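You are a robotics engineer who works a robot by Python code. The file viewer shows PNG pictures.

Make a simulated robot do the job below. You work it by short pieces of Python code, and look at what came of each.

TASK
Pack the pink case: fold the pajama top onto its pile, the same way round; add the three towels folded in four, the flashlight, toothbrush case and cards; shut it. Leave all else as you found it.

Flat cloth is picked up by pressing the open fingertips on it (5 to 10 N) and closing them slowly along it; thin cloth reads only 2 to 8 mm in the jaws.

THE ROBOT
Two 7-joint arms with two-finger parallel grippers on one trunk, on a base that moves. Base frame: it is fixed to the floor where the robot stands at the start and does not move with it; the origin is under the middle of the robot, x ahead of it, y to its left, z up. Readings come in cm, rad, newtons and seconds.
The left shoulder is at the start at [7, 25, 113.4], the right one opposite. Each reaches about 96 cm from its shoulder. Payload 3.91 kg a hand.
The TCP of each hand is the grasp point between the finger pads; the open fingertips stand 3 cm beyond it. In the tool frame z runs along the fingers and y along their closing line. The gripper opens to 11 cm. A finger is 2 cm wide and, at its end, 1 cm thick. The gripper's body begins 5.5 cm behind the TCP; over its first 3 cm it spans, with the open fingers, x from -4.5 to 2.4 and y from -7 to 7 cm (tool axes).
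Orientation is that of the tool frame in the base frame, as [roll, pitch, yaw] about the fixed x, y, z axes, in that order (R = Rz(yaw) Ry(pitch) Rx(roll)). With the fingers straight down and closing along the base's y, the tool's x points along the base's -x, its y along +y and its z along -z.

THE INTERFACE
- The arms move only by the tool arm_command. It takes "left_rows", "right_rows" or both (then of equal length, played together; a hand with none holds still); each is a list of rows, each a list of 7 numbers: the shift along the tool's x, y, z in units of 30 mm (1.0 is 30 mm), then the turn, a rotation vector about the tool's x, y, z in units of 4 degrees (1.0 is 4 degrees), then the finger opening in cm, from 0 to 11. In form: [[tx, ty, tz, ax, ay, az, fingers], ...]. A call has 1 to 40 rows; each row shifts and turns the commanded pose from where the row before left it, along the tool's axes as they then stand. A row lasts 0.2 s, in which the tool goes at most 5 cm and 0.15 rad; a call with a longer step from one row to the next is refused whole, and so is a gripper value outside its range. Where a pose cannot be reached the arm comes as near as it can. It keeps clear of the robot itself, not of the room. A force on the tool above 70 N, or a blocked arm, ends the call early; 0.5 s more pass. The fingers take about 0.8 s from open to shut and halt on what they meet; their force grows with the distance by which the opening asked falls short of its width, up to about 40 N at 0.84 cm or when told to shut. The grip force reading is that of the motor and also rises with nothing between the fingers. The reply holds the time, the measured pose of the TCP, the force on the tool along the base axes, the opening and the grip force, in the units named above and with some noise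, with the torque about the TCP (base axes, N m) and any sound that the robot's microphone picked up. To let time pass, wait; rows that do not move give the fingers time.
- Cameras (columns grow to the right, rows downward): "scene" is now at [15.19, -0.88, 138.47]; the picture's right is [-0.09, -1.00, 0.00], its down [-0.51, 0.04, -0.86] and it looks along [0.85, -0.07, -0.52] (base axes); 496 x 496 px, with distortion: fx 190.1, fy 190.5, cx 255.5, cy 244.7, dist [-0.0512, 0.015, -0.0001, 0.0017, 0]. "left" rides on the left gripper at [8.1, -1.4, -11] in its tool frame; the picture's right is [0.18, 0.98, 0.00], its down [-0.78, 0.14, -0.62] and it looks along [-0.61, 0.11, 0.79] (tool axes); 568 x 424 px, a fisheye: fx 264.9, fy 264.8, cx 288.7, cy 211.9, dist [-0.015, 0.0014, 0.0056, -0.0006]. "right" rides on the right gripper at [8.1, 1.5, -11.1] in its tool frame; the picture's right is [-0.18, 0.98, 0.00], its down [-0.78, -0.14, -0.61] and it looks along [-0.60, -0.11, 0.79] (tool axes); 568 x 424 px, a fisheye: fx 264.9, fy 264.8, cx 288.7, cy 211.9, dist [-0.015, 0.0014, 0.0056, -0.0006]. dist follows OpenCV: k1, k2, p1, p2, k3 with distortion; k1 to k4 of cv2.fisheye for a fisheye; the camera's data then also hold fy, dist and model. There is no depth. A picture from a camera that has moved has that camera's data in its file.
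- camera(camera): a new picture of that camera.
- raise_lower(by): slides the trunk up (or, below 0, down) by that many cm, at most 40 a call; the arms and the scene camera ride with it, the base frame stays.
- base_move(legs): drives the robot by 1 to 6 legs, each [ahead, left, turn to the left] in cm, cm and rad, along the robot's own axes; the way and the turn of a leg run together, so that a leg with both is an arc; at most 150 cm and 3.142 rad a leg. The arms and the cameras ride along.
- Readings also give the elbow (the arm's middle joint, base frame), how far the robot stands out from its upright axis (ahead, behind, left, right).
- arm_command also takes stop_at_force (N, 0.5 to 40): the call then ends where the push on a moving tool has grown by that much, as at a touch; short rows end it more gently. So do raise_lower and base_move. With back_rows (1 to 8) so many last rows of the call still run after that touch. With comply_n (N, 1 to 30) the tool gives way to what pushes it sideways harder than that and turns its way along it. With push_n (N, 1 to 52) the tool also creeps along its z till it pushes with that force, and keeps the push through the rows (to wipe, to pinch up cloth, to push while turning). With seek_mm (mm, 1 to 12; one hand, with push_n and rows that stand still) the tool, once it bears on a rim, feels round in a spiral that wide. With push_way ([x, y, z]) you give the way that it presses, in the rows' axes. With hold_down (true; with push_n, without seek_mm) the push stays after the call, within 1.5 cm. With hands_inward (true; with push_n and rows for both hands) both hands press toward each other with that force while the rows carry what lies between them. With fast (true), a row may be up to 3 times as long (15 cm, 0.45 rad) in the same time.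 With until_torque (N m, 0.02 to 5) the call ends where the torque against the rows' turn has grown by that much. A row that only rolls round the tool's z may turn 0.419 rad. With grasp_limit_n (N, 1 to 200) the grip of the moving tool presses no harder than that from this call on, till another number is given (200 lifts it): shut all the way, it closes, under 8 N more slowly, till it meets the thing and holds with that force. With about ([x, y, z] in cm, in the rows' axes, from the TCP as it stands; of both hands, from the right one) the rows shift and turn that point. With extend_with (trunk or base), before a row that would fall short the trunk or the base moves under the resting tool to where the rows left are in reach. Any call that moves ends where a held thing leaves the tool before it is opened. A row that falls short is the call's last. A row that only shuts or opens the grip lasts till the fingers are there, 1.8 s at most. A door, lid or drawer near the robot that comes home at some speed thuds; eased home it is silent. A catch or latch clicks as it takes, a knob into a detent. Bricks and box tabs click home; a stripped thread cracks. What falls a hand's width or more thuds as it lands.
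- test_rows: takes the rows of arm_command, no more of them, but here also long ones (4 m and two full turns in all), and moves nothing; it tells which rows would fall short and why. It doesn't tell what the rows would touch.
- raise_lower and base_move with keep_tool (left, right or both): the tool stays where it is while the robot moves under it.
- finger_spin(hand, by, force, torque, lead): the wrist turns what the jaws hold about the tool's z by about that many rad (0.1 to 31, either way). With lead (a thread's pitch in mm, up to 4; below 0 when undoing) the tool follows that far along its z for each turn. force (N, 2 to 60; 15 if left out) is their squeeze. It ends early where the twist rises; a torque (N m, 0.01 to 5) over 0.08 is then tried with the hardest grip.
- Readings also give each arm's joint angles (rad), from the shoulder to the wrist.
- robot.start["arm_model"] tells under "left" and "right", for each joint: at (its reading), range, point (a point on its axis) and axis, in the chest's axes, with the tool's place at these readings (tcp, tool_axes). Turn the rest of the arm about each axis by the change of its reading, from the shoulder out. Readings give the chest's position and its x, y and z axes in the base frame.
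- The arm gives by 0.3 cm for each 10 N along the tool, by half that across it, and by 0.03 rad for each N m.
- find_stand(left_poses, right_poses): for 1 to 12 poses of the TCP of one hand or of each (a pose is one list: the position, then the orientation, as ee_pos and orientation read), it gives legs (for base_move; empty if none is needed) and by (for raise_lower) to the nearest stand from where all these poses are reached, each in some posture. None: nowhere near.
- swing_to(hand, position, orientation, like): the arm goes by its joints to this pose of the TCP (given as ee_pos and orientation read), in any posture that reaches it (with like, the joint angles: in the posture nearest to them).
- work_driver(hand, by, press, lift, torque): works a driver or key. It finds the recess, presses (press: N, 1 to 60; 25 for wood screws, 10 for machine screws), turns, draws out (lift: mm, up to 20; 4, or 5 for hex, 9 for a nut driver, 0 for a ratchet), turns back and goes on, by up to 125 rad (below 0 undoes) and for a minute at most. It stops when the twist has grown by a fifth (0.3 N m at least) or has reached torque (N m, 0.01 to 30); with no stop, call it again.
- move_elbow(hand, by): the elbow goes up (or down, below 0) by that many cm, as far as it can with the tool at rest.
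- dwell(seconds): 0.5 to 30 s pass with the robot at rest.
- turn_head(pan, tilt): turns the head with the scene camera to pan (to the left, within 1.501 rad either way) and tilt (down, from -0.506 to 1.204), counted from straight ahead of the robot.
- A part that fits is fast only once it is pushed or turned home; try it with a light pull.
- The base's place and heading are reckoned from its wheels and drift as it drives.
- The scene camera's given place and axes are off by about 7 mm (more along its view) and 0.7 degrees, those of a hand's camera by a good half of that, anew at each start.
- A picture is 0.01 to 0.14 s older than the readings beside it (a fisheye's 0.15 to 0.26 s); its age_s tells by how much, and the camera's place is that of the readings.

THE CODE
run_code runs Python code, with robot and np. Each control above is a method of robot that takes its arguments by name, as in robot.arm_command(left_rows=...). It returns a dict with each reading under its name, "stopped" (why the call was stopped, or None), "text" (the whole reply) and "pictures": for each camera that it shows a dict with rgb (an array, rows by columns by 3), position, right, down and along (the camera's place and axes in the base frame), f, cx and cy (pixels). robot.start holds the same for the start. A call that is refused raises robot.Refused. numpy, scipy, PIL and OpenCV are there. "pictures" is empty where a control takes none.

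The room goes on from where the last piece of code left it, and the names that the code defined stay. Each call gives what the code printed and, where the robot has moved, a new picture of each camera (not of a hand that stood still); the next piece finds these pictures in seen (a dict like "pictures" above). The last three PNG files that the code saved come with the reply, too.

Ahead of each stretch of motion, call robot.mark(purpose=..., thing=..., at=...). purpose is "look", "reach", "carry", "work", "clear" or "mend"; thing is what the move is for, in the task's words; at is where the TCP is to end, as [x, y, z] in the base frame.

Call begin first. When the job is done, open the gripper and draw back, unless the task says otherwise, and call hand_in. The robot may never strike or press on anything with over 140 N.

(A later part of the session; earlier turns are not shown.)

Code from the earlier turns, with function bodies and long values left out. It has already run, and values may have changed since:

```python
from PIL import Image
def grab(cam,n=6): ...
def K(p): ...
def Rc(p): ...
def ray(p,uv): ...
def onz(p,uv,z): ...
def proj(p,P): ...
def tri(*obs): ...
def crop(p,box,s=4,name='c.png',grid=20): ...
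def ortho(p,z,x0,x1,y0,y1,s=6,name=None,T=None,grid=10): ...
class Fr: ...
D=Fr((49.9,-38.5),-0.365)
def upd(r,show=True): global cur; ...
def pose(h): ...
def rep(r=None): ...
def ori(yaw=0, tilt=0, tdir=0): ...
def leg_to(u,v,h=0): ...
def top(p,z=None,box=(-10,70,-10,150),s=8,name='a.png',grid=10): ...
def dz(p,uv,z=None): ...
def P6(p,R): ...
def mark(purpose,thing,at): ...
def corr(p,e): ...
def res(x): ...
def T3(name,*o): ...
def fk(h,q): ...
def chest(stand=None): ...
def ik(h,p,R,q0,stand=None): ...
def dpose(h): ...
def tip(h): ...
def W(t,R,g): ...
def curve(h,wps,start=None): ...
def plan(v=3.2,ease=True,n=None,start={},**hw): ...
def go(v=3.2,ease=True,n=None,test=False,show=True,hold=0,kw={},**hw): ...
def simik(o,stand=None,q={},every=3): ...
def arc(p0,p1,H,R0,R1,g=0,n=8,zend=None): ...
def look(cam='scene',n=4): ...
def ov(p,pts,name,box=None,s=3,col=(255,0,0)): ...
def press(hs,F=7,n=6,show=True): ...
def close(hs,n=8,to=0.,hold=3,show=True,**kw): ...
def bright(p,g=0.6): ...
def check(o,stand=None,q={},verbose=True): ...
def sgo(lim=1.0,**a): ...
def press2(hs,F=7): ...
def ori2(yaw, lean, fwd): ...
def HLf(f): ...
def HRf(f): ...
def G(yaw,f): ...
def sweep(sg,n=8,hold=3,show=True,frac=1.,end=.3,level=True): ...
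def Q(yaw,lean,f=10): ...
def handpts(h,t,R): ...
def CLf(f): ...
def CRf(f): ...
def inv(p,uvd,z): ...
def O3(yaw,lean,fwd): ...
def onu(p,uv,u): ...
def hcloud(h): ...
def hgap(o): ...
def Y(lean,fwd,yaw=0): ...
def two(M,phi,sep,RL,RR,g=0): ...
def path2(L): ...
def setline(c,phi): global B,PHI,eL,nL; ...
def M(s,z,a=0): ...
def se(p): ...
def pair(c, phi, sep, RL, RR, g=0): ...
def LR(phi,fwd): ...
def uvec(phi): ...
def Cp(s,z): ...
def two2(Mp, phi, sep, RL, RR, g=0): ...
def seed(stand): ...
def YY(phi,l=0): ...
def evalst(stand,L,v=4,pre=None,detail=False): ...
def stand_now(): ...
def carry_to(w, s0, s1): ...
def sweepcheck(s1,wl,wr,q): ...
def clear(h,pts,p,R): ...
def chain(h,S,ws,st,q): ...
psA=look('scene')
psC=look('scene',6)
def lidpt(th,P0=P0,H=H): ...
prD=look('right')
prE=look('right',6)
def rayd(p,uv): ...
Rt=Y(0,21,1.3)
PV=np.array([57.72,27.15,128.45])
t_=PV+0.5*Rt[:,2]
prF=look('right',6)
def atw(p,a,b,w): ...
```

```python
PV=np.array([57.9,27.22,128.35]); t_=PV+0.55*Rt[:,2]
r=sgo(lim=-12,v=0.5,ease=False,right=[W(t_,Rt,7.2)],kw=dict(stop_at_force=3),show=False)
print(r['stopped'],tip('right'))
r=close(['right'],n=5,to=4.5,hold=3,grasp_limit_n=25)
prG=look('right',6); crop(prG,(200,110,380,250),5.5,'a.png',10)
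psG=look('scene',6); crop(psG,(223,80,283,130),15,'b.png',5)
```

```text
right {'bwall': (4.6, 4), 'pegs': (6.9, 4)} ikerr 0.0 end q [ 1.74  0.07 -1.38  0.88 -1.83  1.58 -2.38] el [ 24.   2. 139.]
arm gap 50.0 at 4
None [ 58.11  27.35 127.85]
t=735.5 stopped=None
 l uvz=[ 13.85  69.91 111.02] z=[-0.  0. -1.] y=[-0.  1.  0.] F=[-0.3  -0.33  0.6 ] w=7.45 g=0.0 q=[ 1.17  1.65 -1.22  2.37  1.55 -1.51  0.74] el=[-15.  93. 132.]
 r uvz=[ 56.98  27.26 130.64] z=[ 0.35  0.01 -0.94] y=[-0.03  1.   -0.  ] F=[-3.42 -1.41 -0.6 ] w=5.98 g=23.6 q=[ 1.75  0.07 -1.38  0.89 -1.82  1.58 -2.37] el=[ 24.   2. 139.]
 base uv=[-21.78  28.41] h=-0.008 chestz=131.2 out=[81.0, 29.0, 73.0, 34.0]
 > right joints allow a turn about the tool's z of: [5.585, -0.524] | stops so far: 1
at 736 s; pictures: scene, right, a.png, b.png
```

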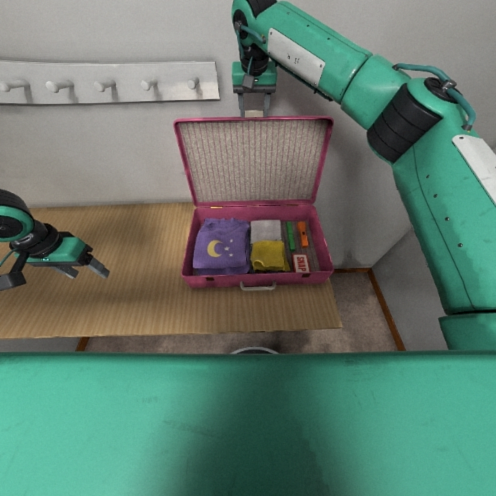

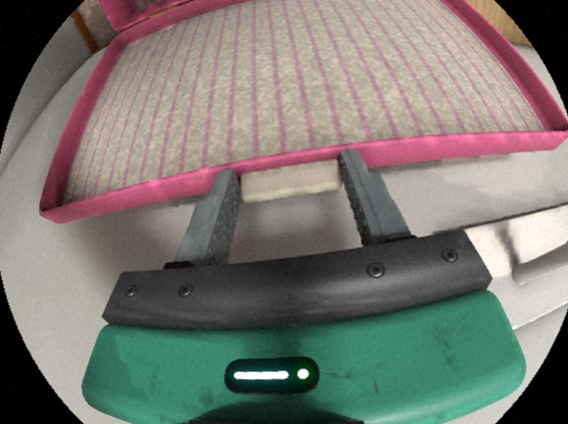

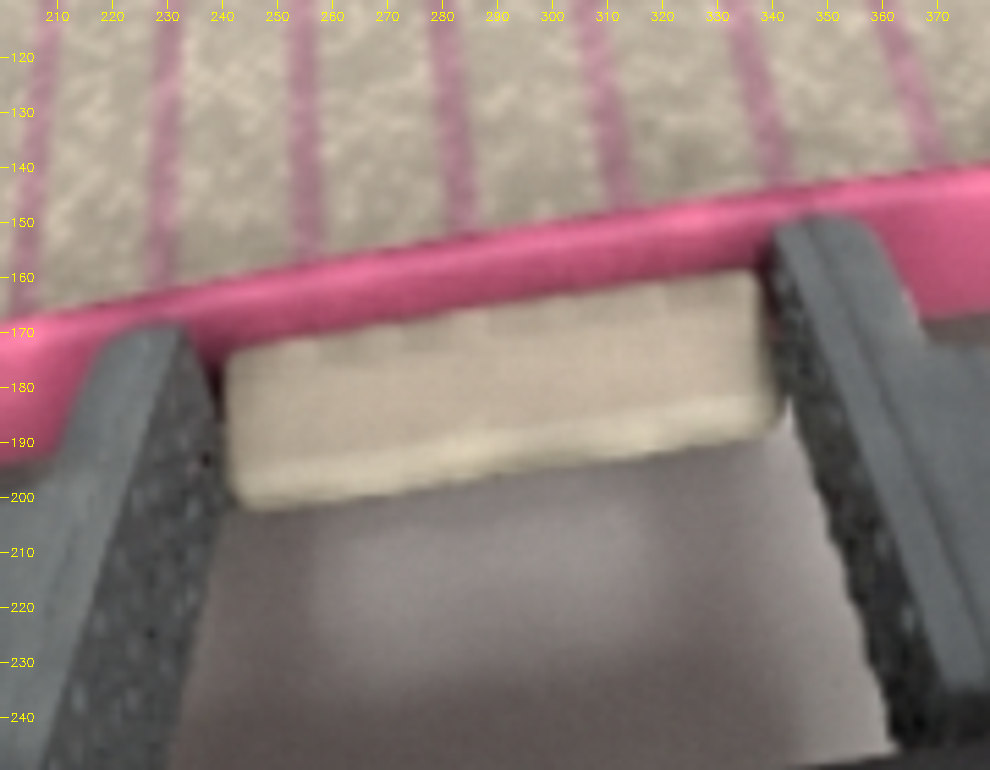

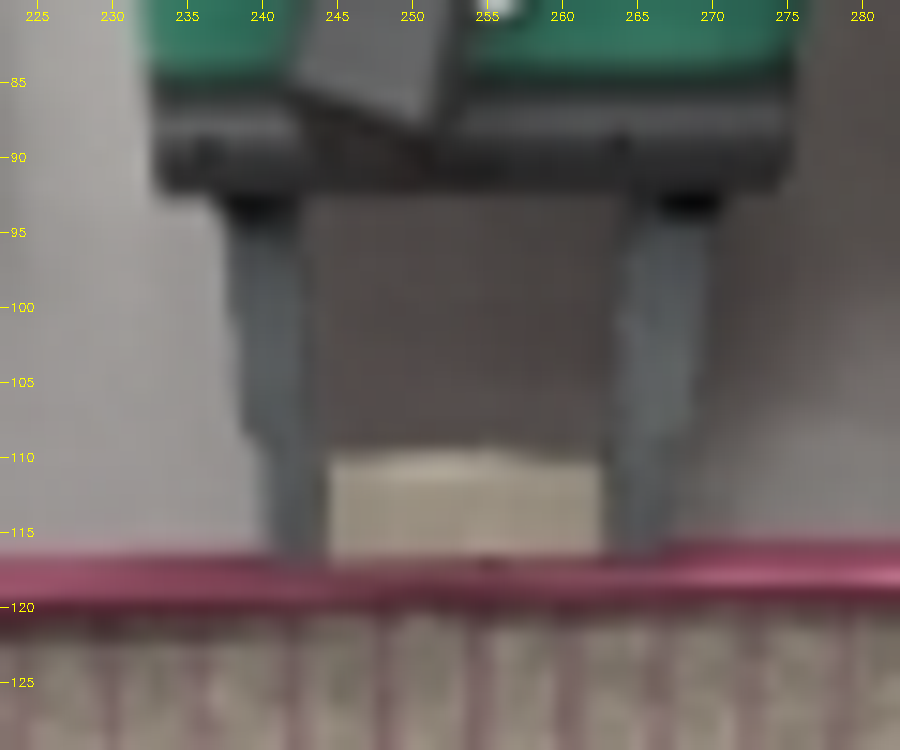

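```python
def tabtool(p,a,b,w=6.0):
    A,B=atw(p,a,b,w); m=(A+B)/2; P,R=dpose('right'); return m.round(2),(R.T@(m-P)).round(2)
print('base',tabtool(prG,(240.2,172.3),(337.5,157.3)))
print('top front',tabtool(prG,(240.7,197.3),(341.8,180.8)))
print('top back',tabtool(prG,(241.5,203.5),(341.8,187)))
print(dpose('right')[0],tip('right'),r['text'])
```

```text
base (array([ 57.42,  27.39, 127.25]), array([0.79, 0.13, 3.33]))
top front (array([ 57.8 ,  27.38, 128.82]), array([-0.12,  0.1 ,  1.99]))
top back (array([ 58.1 ,  27.34, 129.06]), array([-0.48,  0.06,  1.88]))
[ 56.98  27.26 130.64] [ 58.04  27.28 127.83] time_s: 735.5
left_ee_pos: [87.79, 21.86, 111.02]
left_orientation: [3.138, 0.0, 2.779]
left_wrist_force: [-0.4, -0.2, 0.6]
left_mean force: [-0.37, -0.22, 0.66]
left_ft_torque: [0.03, -0.05, -0.01]
left_gripper_width: 7.45
left_grip_force: 0.0
left_joint angles: [1.171, 1.646, -1.222, 2.372, 1.548, -1.515, 0.74]
left_elbow: [68.8, 53.8, 132.3]
right_ee_pos: [112.86, -33.38, 130.64]
right_orientation: [-3.14, 0.361, 2.805]
right_wrist_force: [-3.7, -0.1, -0.6]
right_mean force: [-2.09, -0.01, -0.56]
right_ft_torque: [0.01, -0.11, 0.05]
right_gripper_width: 5.98
right_grip_force: 23.6
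right_joint angles: [1.749, 0.072, -1.377, 0.892, -1.82, 1.583, -2.372]
right_elbow: [73.29, -45.51, 138.7]
right joints allow a turn about the tool's z of: [5.585, -0.524]
trunk travel left (down, up): [-74.8, 19.2]
robot x, y, heading: [39.69, -4.19, -0.373]
stands out: [81.0, 29.0, 73.0, 34.0]
chest position: [39.93, -4.52, 131.25]
chest axes: [[0.9323, -0.3616, -0.0032], [0.3616, 0.9323, -0.0015], [0.0035, 0.0003, 1.0]]
head pan, tilt: [0.0, 0.949]
stops so far: 1
at 736 s; pictures: none, as the robot has not moved
```

```python
p_,R_=dpose('right'); PV0=p_+2.45*R_[:,2]; yawc=np.radians(1.3)
eu=np.array([np.cos(yawc),np.sin(yawc),0]); ez=np.array([0,0,1.])
HG=np.array([51.55,PV0[1]-(PV0[0]-51.55)*np.tan(yawc),96.])
def lidW(th,g=4.5,dr=0.):
    d=PV0-HG; a,b=d@eu,d@ez; k=1+dr/np.hypot(a,b); c,s=np.cos(np.radians(th)),np.sin(np.radians(th))
    P=HG+k*((c*a-s*b)*eu+(s*a+c*b)*ez); R=Y(0,21+22*th/99,1.3)
    return W(P+0.55*R[:,2],R,g)
print(PV0,[ (lidW(t)[0]+2.45*lidW(t)[1][:,2]).round(2) for t in(0,45,93,99)])
o=plan(2.2,True,None,right=[lidW(t) for t in np.arange(3,100,3)]); LID=False; check(o)
print(robot.test_rows(right_rows=o['right']['rows'][:40])['text'],len(o['right']['rows']))
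mark('work','lid of the pink case',lidW(99)[0])
r=go(v=2.0,right=[lidW(t) for t in np.arange(3,40,3)],hold=2)
prH=look('right',6); crop(prH,(200,110,380,250),5.5,'a.png',10)
```

```text
[ 57.85  27.28 128.35] [array([ 57.85,  27.28, 128.35]), array([ 33.14,  26.72, 123.33]), array([ 18.93,  26.39, 100.6 ]), array([18.62, 26.39, 97.16])]
right {'bwall': (4.5, 0), 'pegs': (6.8, 0)} ikerr 0.0 end q [ 1.31  0.25 -2.    2.31 -2.74  1.8  -1.03] el [ 23.  -5. 120.]
arm gap 35.5 at 24
every row is in reach 29
t=738.8 stopped=None
 l uvz=[ 13.82  69.89 111.04] z=[-0.  0. -1.] y=[-0.  1.  0.] F=[-0.23 -0.52  0.7 ] w=7.45 g=0.1 q=[ 1.17  1.64 -1.22  2.37  1.55 -1.51  0.74] el=[-15.  93. 132.]
 r uvz=[ 34.74  26.68 127.37] z=[ 0.5   0.01 -0.86] y=[-0.02  1.    0.  ] F=[-1.98 -4.07  3.7 ] w=5.98 g=23.8 q=[ 1.7   0.37 -1.37  1.91 -1.91  1.72 -1.69] el=[ 23. -10. 137.]
 base uv=[-21.78  28.41] h=-0.008 chestz=131.3 out=[59.0, 29.0, 73.0, 45.0]
 > right joints allow a turn about the tool's z of: [4.712, -1.396] | stops so far: 1
at 739 s; pictures: scene, right, a.png
```

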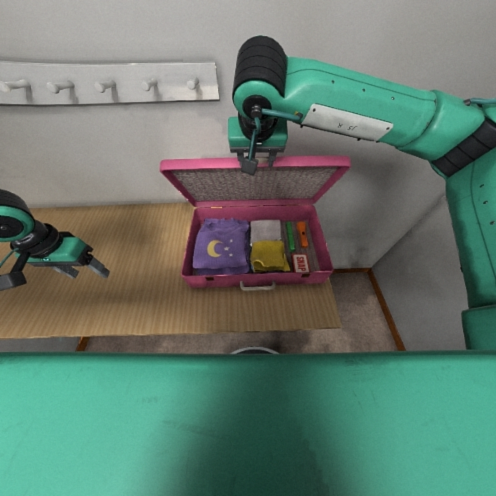

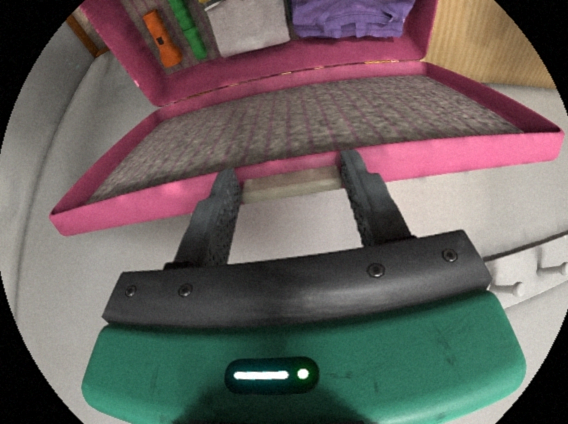

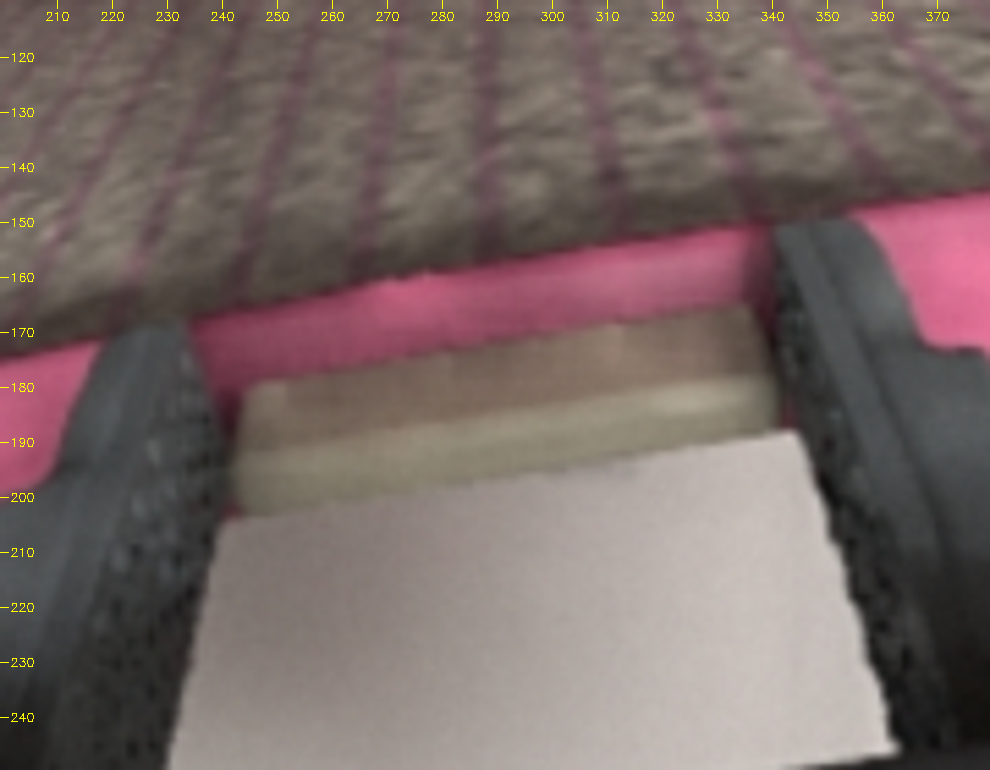

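```python
print('base',tabtool(prH,(242.7,179.5),(337.3,164.5)))
print('top front',tabtool(prH,(241.5,192.7),(340.7,177)))
print('top back',tabtool(prH,(242.2,203.7),(341.3,187.5)))
print(D.R.T@np.array(r['right_mean force']),r['right_ft_torque'])
```

```text
base (array([ 36.34,  26.8 , 124.28]), array([0.18, 0.08, 3.47]))
top front (array([ 36.  ,  26.8 , 125.37]), array([-0.09,  0.09,  2.37]))
top back (array([ 36.28,  26.74, 125.95]), array([-0.61,  0.03,  2.  ]))
[-1.89 -4.13  3.3 ] [-0.03, -0.19, 0.08]
at 739 s; pictures: none, as the robot has not moved
```

```python
def lidW2(t,g=4.5):
    w=lidW(t,g); return (w[0]+np.array([0,-0.2*min(1,(t-39)/30),0]),w[1],w[2])
r=go(v=2.0,right=[lidW2(t) for t in np.arange(42,94,3)],hold=2)
print(D.R.T@np.array(r['right_mean force']),r['right_ft_torque'])
prI=look('right',6); Image.fromarray(prI['rgb']).resize((1136,848),Image.BICUBIC).save('a.png')
psI=look('scene',6); crop(psI,(165,190,350,310),5.5,'b.png',10)
```

```text
t=742.9 stopped=None
 l uvz=[ 13.83  69.93 111.02] z=[-0.  0. -1.] y=[-0.  1.  0.] F=[-0.21 -0.29  0.8 ] w=7.45 g=0.0 q=[ 1.16  1.64 -1.22  2.37  1.54 -1.51  0.74] el=[-15.  93. 132.]
 r uvz=[ 16.89  26.18 102.41] z=[ 0.66  0.02 -0.76] y=[-0.03  1.   -0.  ] F=[-5.49  1.76 -1.  ] w=5.98 g=24.0 q=[ 1.5   0.2  -2.04  2.36 -2.54  1.74 -0.91] el=[ 24.  -3. 128.]
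 base uv=[-21.77  28.41] h=-0.008 chestz=131.5 out=[54.0, 29.0, 73.0, 40.0]
 > right joints allow a turn about the tool's z of: [4.363, -2.618] | stops so far: 1
[-5.28  0.7  -1.  ] [-0.22, 0.08, -0.18]
at 743 s; pictures: scene, right, a.png, b.png
```

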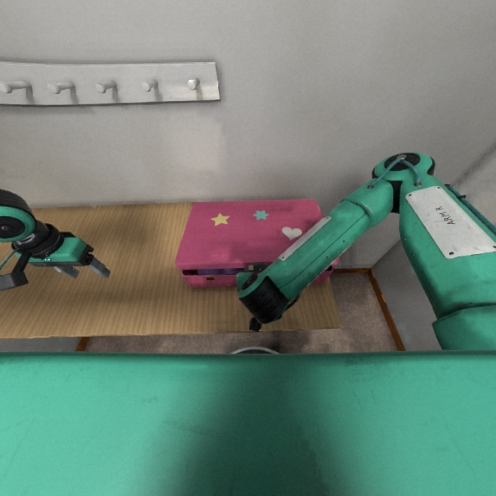

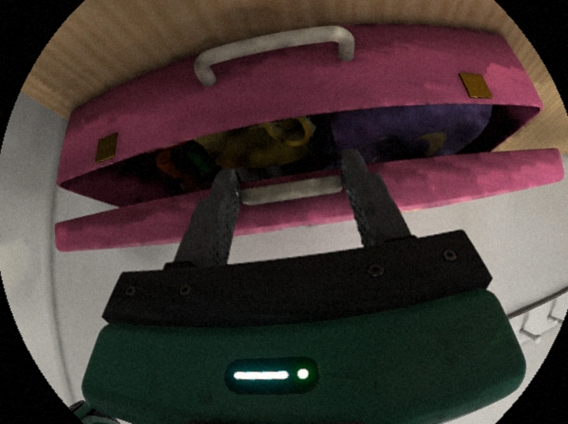

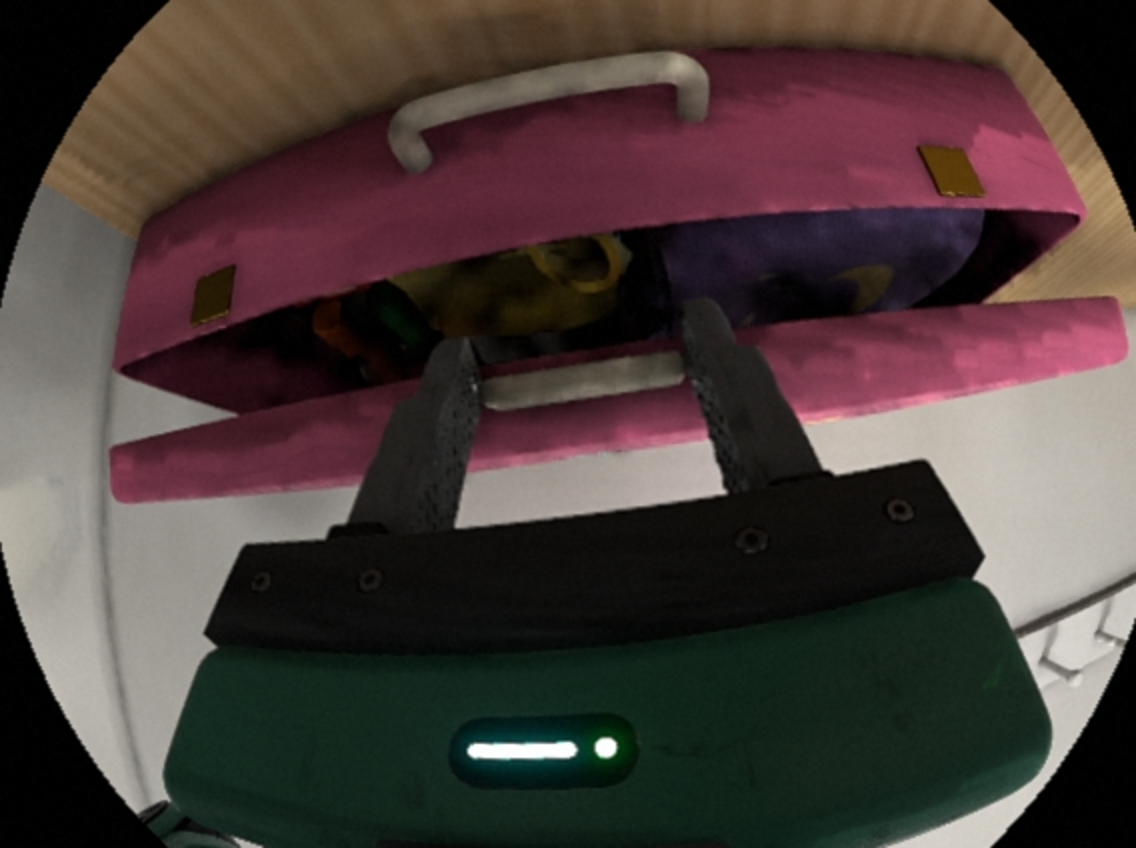

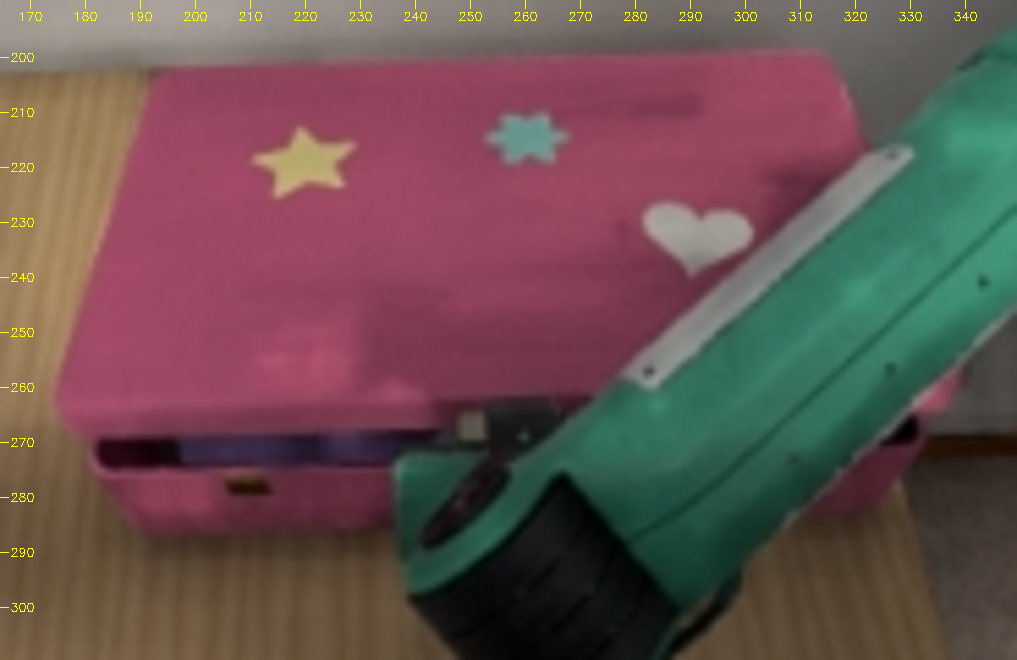

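```python
def lidW3(t,g=4.5):
    w=lidW(t,g,dr=0.05); return (w[0]+np.array([0,-0.17,0]),w[1],w[2])
r=go(v=0.45,ease=False,right=[lidW3(t) for t in (95,97,99,100.8)],kw=dict(stop_at_force=7))
print(r['text'])
prJ=look('right',6); Image.fromarray(prJ['rgb']).resize((1136,848),Image.BICUBIC).save('a.png')
```

```text
t=745.6 stopped=None
 l uvz=[ 13.82  69.92 111.03] z=[-0.  0. -1.] y=[-0.  1.  0.] F=[-0.12 -0.26  0.8 ] w=7.45 g=0.0 q=[ 1.16  1.64 -1.22  2.37  1.54 -1.51  0.74] el=[-15.  93. 133.]
 r uvz=[16.82 26.19 98.08] z=[ 0.69  0.02 -0.73] y=[-0.02  1.    0.  ] F=[-6.74 -0.01  0.7 ] w=5.98 g=24.0 q=[ 1.43  0.17 -2.14  2.3  -2.68  1.73 -0.86] el=[ 24.  -2. 125.]
 base uv=[-21.78  28.41] h=-0.008 chestz=131.5 out=[54.0, 29.0, 73.0, 39.0]
 > right joints allow a turn about the tool's z of: [4.189, -2.269] | stops so far: 1
time_s: 745.6
left_ee_pos: [87.77, 21.88, 111.03]
left_orientation: [3.14, 0.0, 2.778]
left_wrist_force: [-0.2, -0.2, 0.8]
left_ft_torque: [0.03, -0.03, -0.01]
left_gripper_width: 7.45
left_grip_force: 0.0
left_joint angles: [1.155, 1.641, -1.215, 2.367, 1.545, -1.51, 0.74]
left_elbow: [68.99, 53.8, 132.51]
right_ee_pos: [74.96, -20.04, 98.08]
right_orientation: [3.14, 0.756, 2.798]
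right_wrist_force: [-6.3, 2.4, 0.7]
right_ft_torque: [-0.16, 0.02, -0.04]
right_gripper_width: 5.98
right_grip_force: 24.0
right_joint angles: [1.429, 0.169, -2.142, 2.299, -2.677, 1.733, -0.859]
right_elbow: [71.6, -49.3, 124.9]
right joints allow a turn about the tool's z of: [4.189, -2.269]
trunk travel left (down, up): [-74.8, 19.2]
robot x, y, heading: [39.69, -4.19, -0.373]
stands out: [54.0, 29.0, 73.0, 39.0]
chest position: [39.76, -4.43, 131.47]
chest axes: [[0.9323, -0.3616, -0.0017], [0.3616, 0.9323, -0.0017], [0.0022, 0.001, 1.0]]
head pan, tilt: [0.0, 0.949]
stops so far: 1
at 746 s; pictures: scene, right, a.png
```

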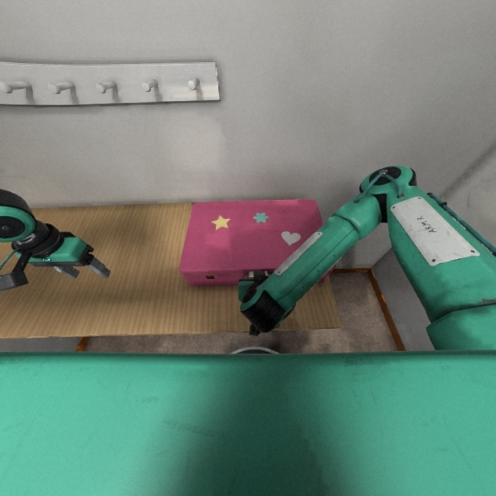

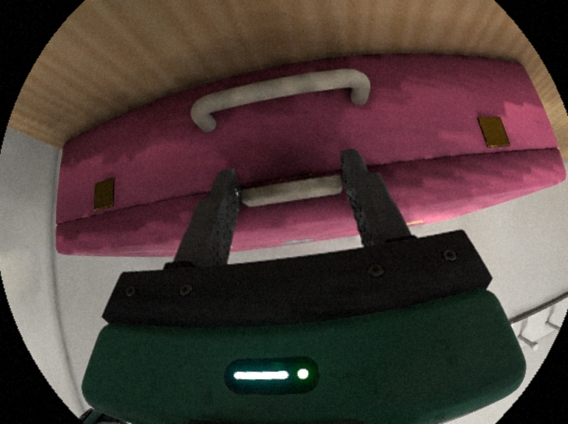

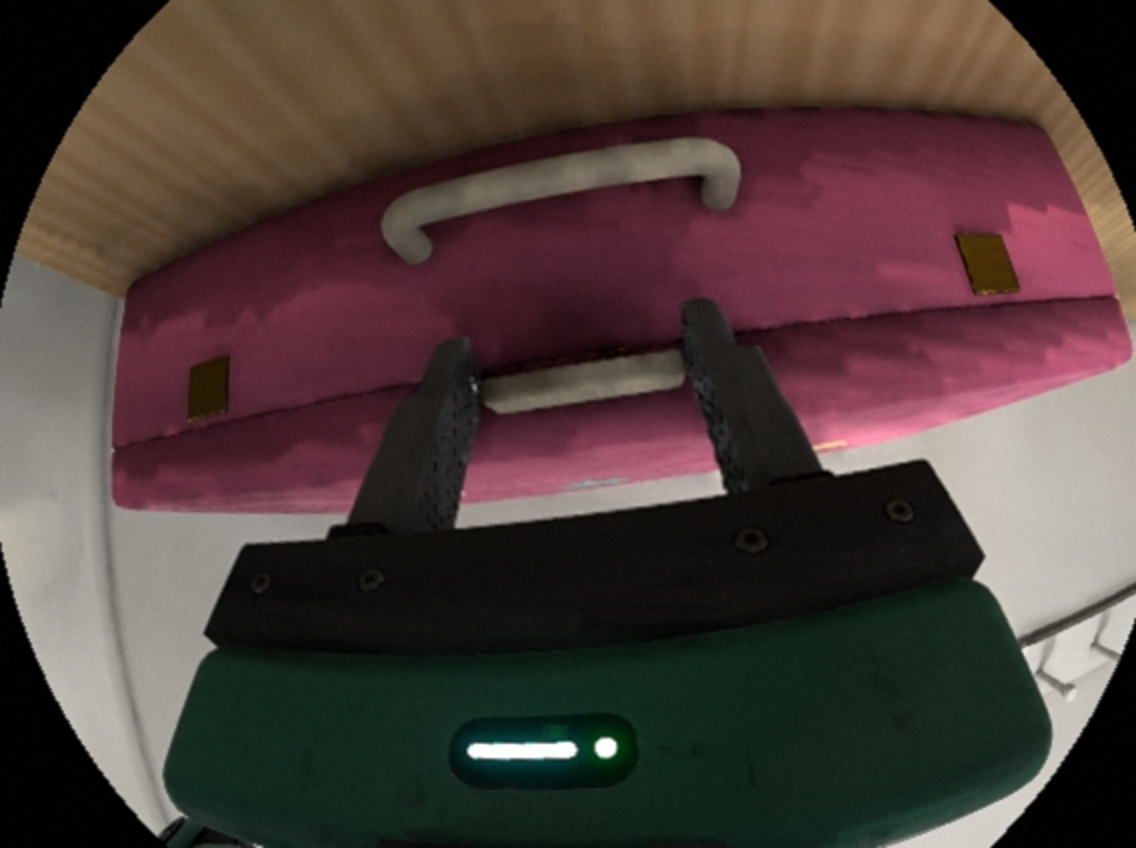

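```python
w=lidW3(100.8); 
r=go(v=0.15,ease=False,right=[(w[0]+np.array([0,0,-0.75]),w[1],w[2])],kw=dict(stop_at_force=15))
print([l for l in r['text'].split('\n') if 'sound' in l.lower() or 'click' in l.lower() or 'force' in l.lower()])
prK=look('right',6); crop(prK,(40,90,568,280),2.1,'a.png',0)
```

```text
t=747.1 stopped=stopped in row 5 (right hand): the force on the tool changed by as much as was asked; the commanded pose now lies on the row's line, as far along as the tool got
 l uvz=[ 13.84  69.92 111.02] z=[-0.  0. -1.] y=[-0.  1.  0.] F=[-0.21 -0.29  0.6 ] w=7.45 g=0.1 q=[ 1.16  1.64 -1.22  2.37  1.54 -1.51  0.74] el=[-15.  93. 132.]
 r uvz=[16.81 26.19 98.05] z=[ 0.69  0.02 -0.72] y=[-0.02  1.    0.  ] F=[-1.25 -0.37  0.8 ] w=5.98 g=24.1 q=[ 1.43  0.17 -2.15  2.3  -2.69  1.74 -0.85] el=[ 24.  -2. 125.]
 base uv=[-21.77  28.41] h=-0.008 chestz=131.4 out=[55.0, 29.0, 73.0, 38.0]
 > right joints allow a turn about the tool's z of: [4.014, -2.094] | stops so far: 1 | stopped in row 5 (right hand): the force on the tool changed by as much as was asked; the commanded pose now lies on the row's line, as far along as the tool got
['left_wrist_force: [-0.3, -0.2, 0.6]', 'left_grip_force: 0.1', 'right_wrist_force: [-1.3, 0.1, 0.8]', 'right_grip_force: 24.1', "stopped in row 5 (right hand): the force on the tool changed by as much as was asked; the commanded pose now lies on the row's line, as far along as the tool got"]
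at 747 s; pictures: scene, a.png
```

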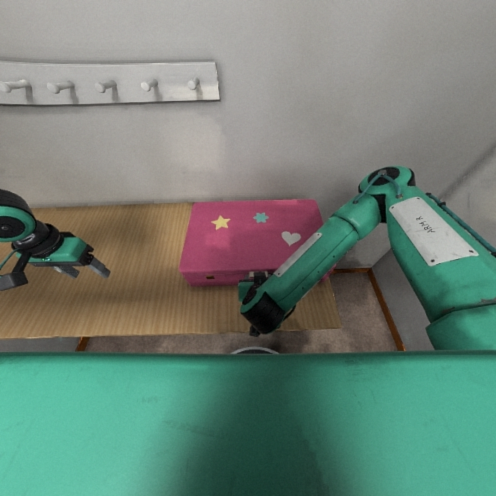

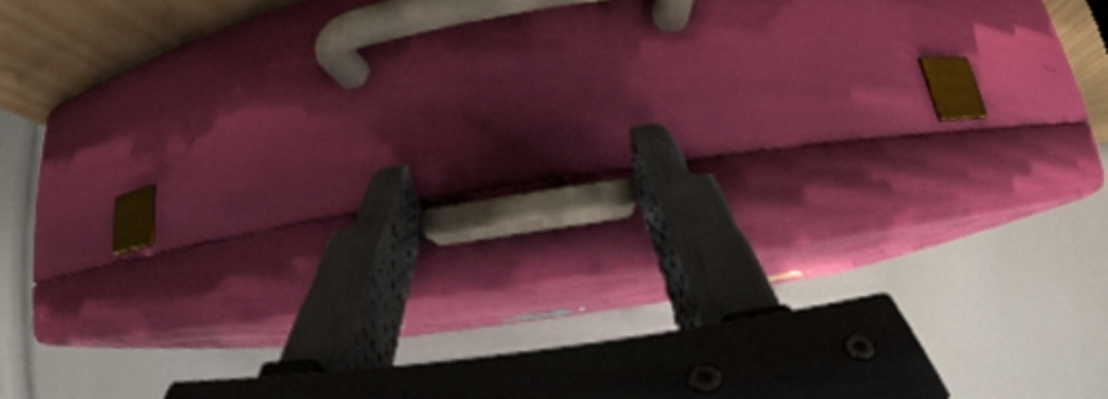

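```python
Rn=dpose('right')[1]; tn=tip('right')
RW=[W(tn-4*Rn[:,2],Rn,8.2),W((12.5,17,105),Y(0,28),8.2),W((12,-4,109),Y(0,10),8.2)]
mark('clear','lid of the pink case',RW[-1][0])
r=close(['right'],n=3,to=8.2,hold=1,show=False)
r=sgo(lim=0.5,right=RW,hold=2)
psZ=look('scene',6); crop(psZ,(165,185,350,305),5.5,'a.png',10)
plZ=look('left',6); prZ=look('right',6)
Image.fromarray(np.hstack([plZ['rgb'],prZ['rgb']])).save('b.png')
```

```text
right {} ikerr 5.6 end q [ 2.46  1.36 -2.56  2.5  -1.62  1.31 -2.08] el [ -8. -36. 138.]
arm gap 35.1 at 3
NOT RUN: right hand would fall short: row 5, 6, 7, 8, 9, 10, 11, 12, 13, 14 (row 5: joint 4 at its end (1 is at the shoulder); short by 3.4 cm and 0.07 rad; the last pose is in reach with the trunk moved by -15.0 cm; with extend_with the robot looks for a place from which the rows are in reach)
Traceback (most recent call last):
  File "code190", line 5, in <module>
    r=sgo(lim=0.5,right=RW,hold=2)
  File "code21", line 48, in sgo
    if m<lim or 'every row is in reach' not in t: print('NOT RUN:',t); raise RuntimeError('plan refused')
                                                                       ^^^^^^^^^^^^^^^^^^^^^^^^^^^^^^^^^^
RuntimeError: plan refused
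at 748 s; pictures: scene, right
```

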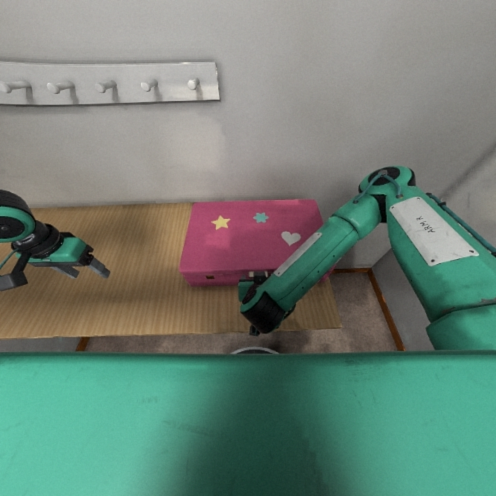

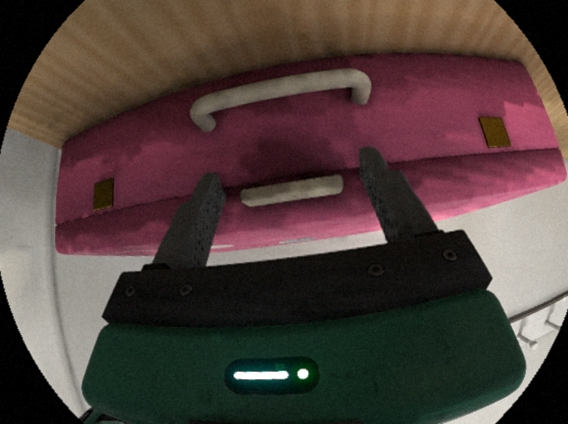

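```python
RW=[W((16.6,26.2,98.6),Y(0,36,1.3),8.2),W((15.8,24,104),Y(0,20),8.2),W((17,12,109),Y(0,4),8.2),W((18,-4,111),Y(0,0),8.2)]
mark('clear','lid of the pink case',RW[-1][0])
r=sgo(lim=0.5,right=RW,hold=2)
psZ=look('scene',6); crop(psZ,(165,185,350,305),5.5,'a.png',10)
plZ=look('left',6); prZ=look('right',6)
Image.fromarray(np.hstack([plZ['rgb'],prZ['rgb']])).save('b.png')
```

```text
right {} ikerr 0.0 end q [ 1.69  1.3  -1.65  2.34 -1.53  1.57 -2.11] el [ -3. -35. 133.]
arm gap 35.9 at 3
t=752.8 stopped=None
 l uvz=[ 13.86  69.84 111.04] z=[-0.  0. -1.] y=[-0.  1.  0.] F=[-0.08 -0.35  0.8 ] w=7.45 g=0.2 q=[ 1.16  1.64 -1.21  2.37  1.55 -1.51  0.74] el=[-15.  93. 132.]
 r uvz=[ 18.06  -3.93 113.83] z=[ 0. -0. -1.] y=[-0.  1. -0.] F=[-0.2   0.24 -0.8 ] w=8.19 g=0.1 q=[ 1.69  1.29 -1.65  2.35 -1.53  1.57 -2.09] el=[ -2. -35. 133.]
 base uv=[-21.78  28.41] h=-0.008 chestz=131.4 out=[45.0, 29.0, 72.0, 70.0]
 > right joints allow a turn about the tool's z of: [5.061, -0.873] | stops so far: 1
at 753 s; pictures: scene, right, a.png, b.png
```

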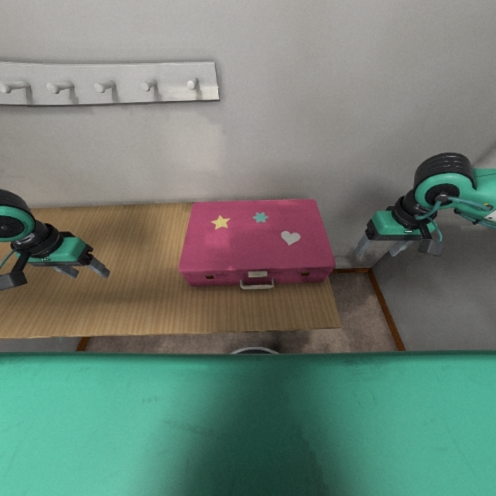

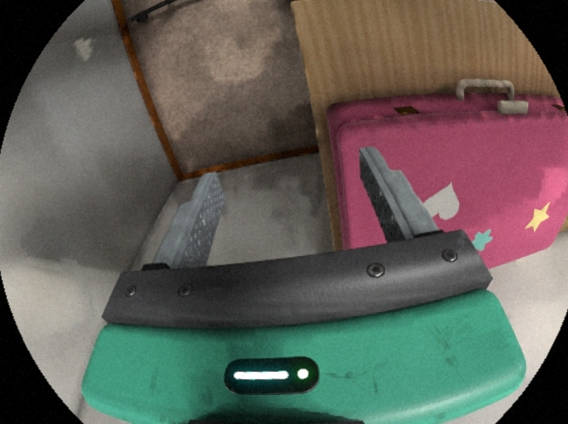

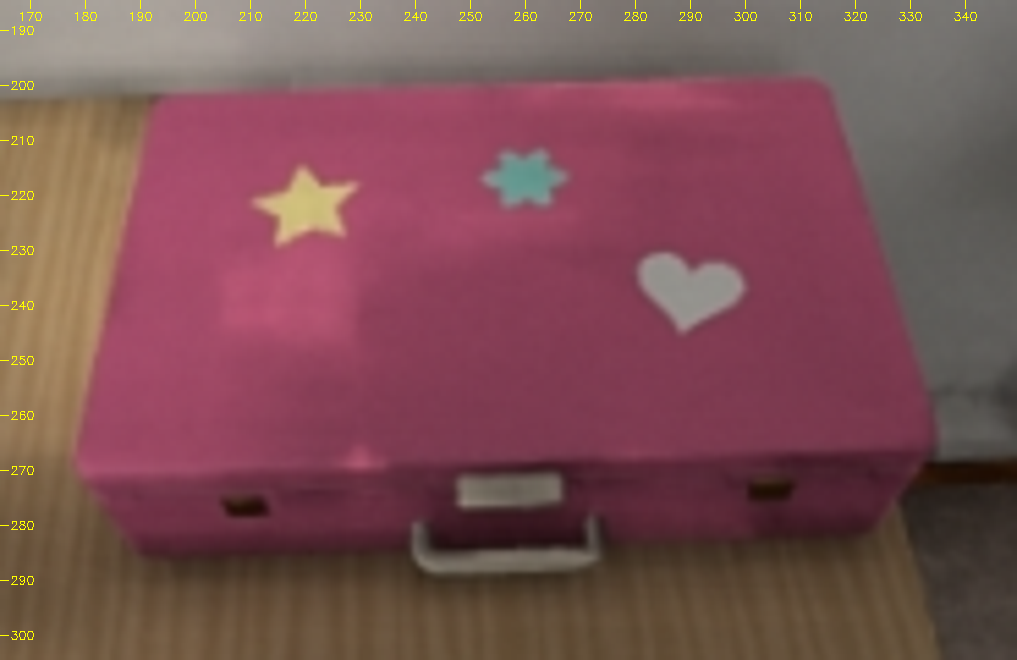

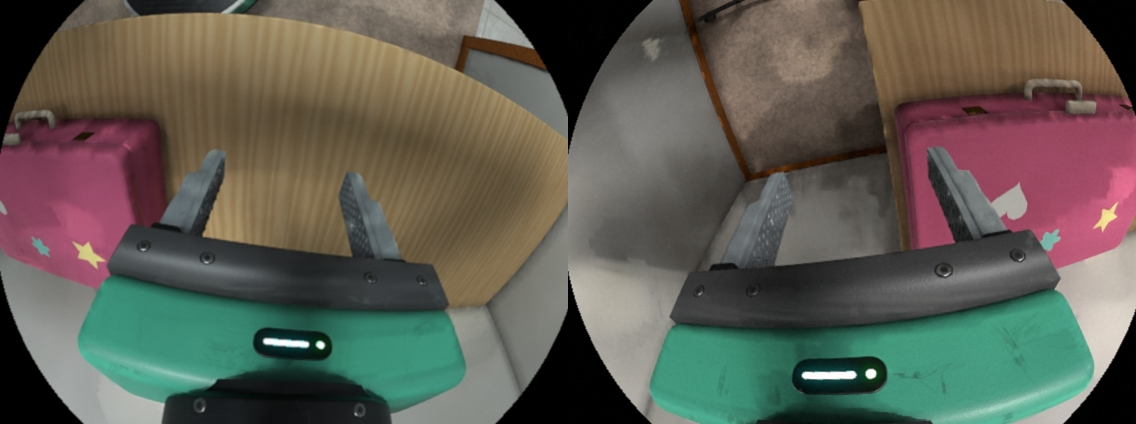

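Request:
hand_in()

```text
Handed in.
```

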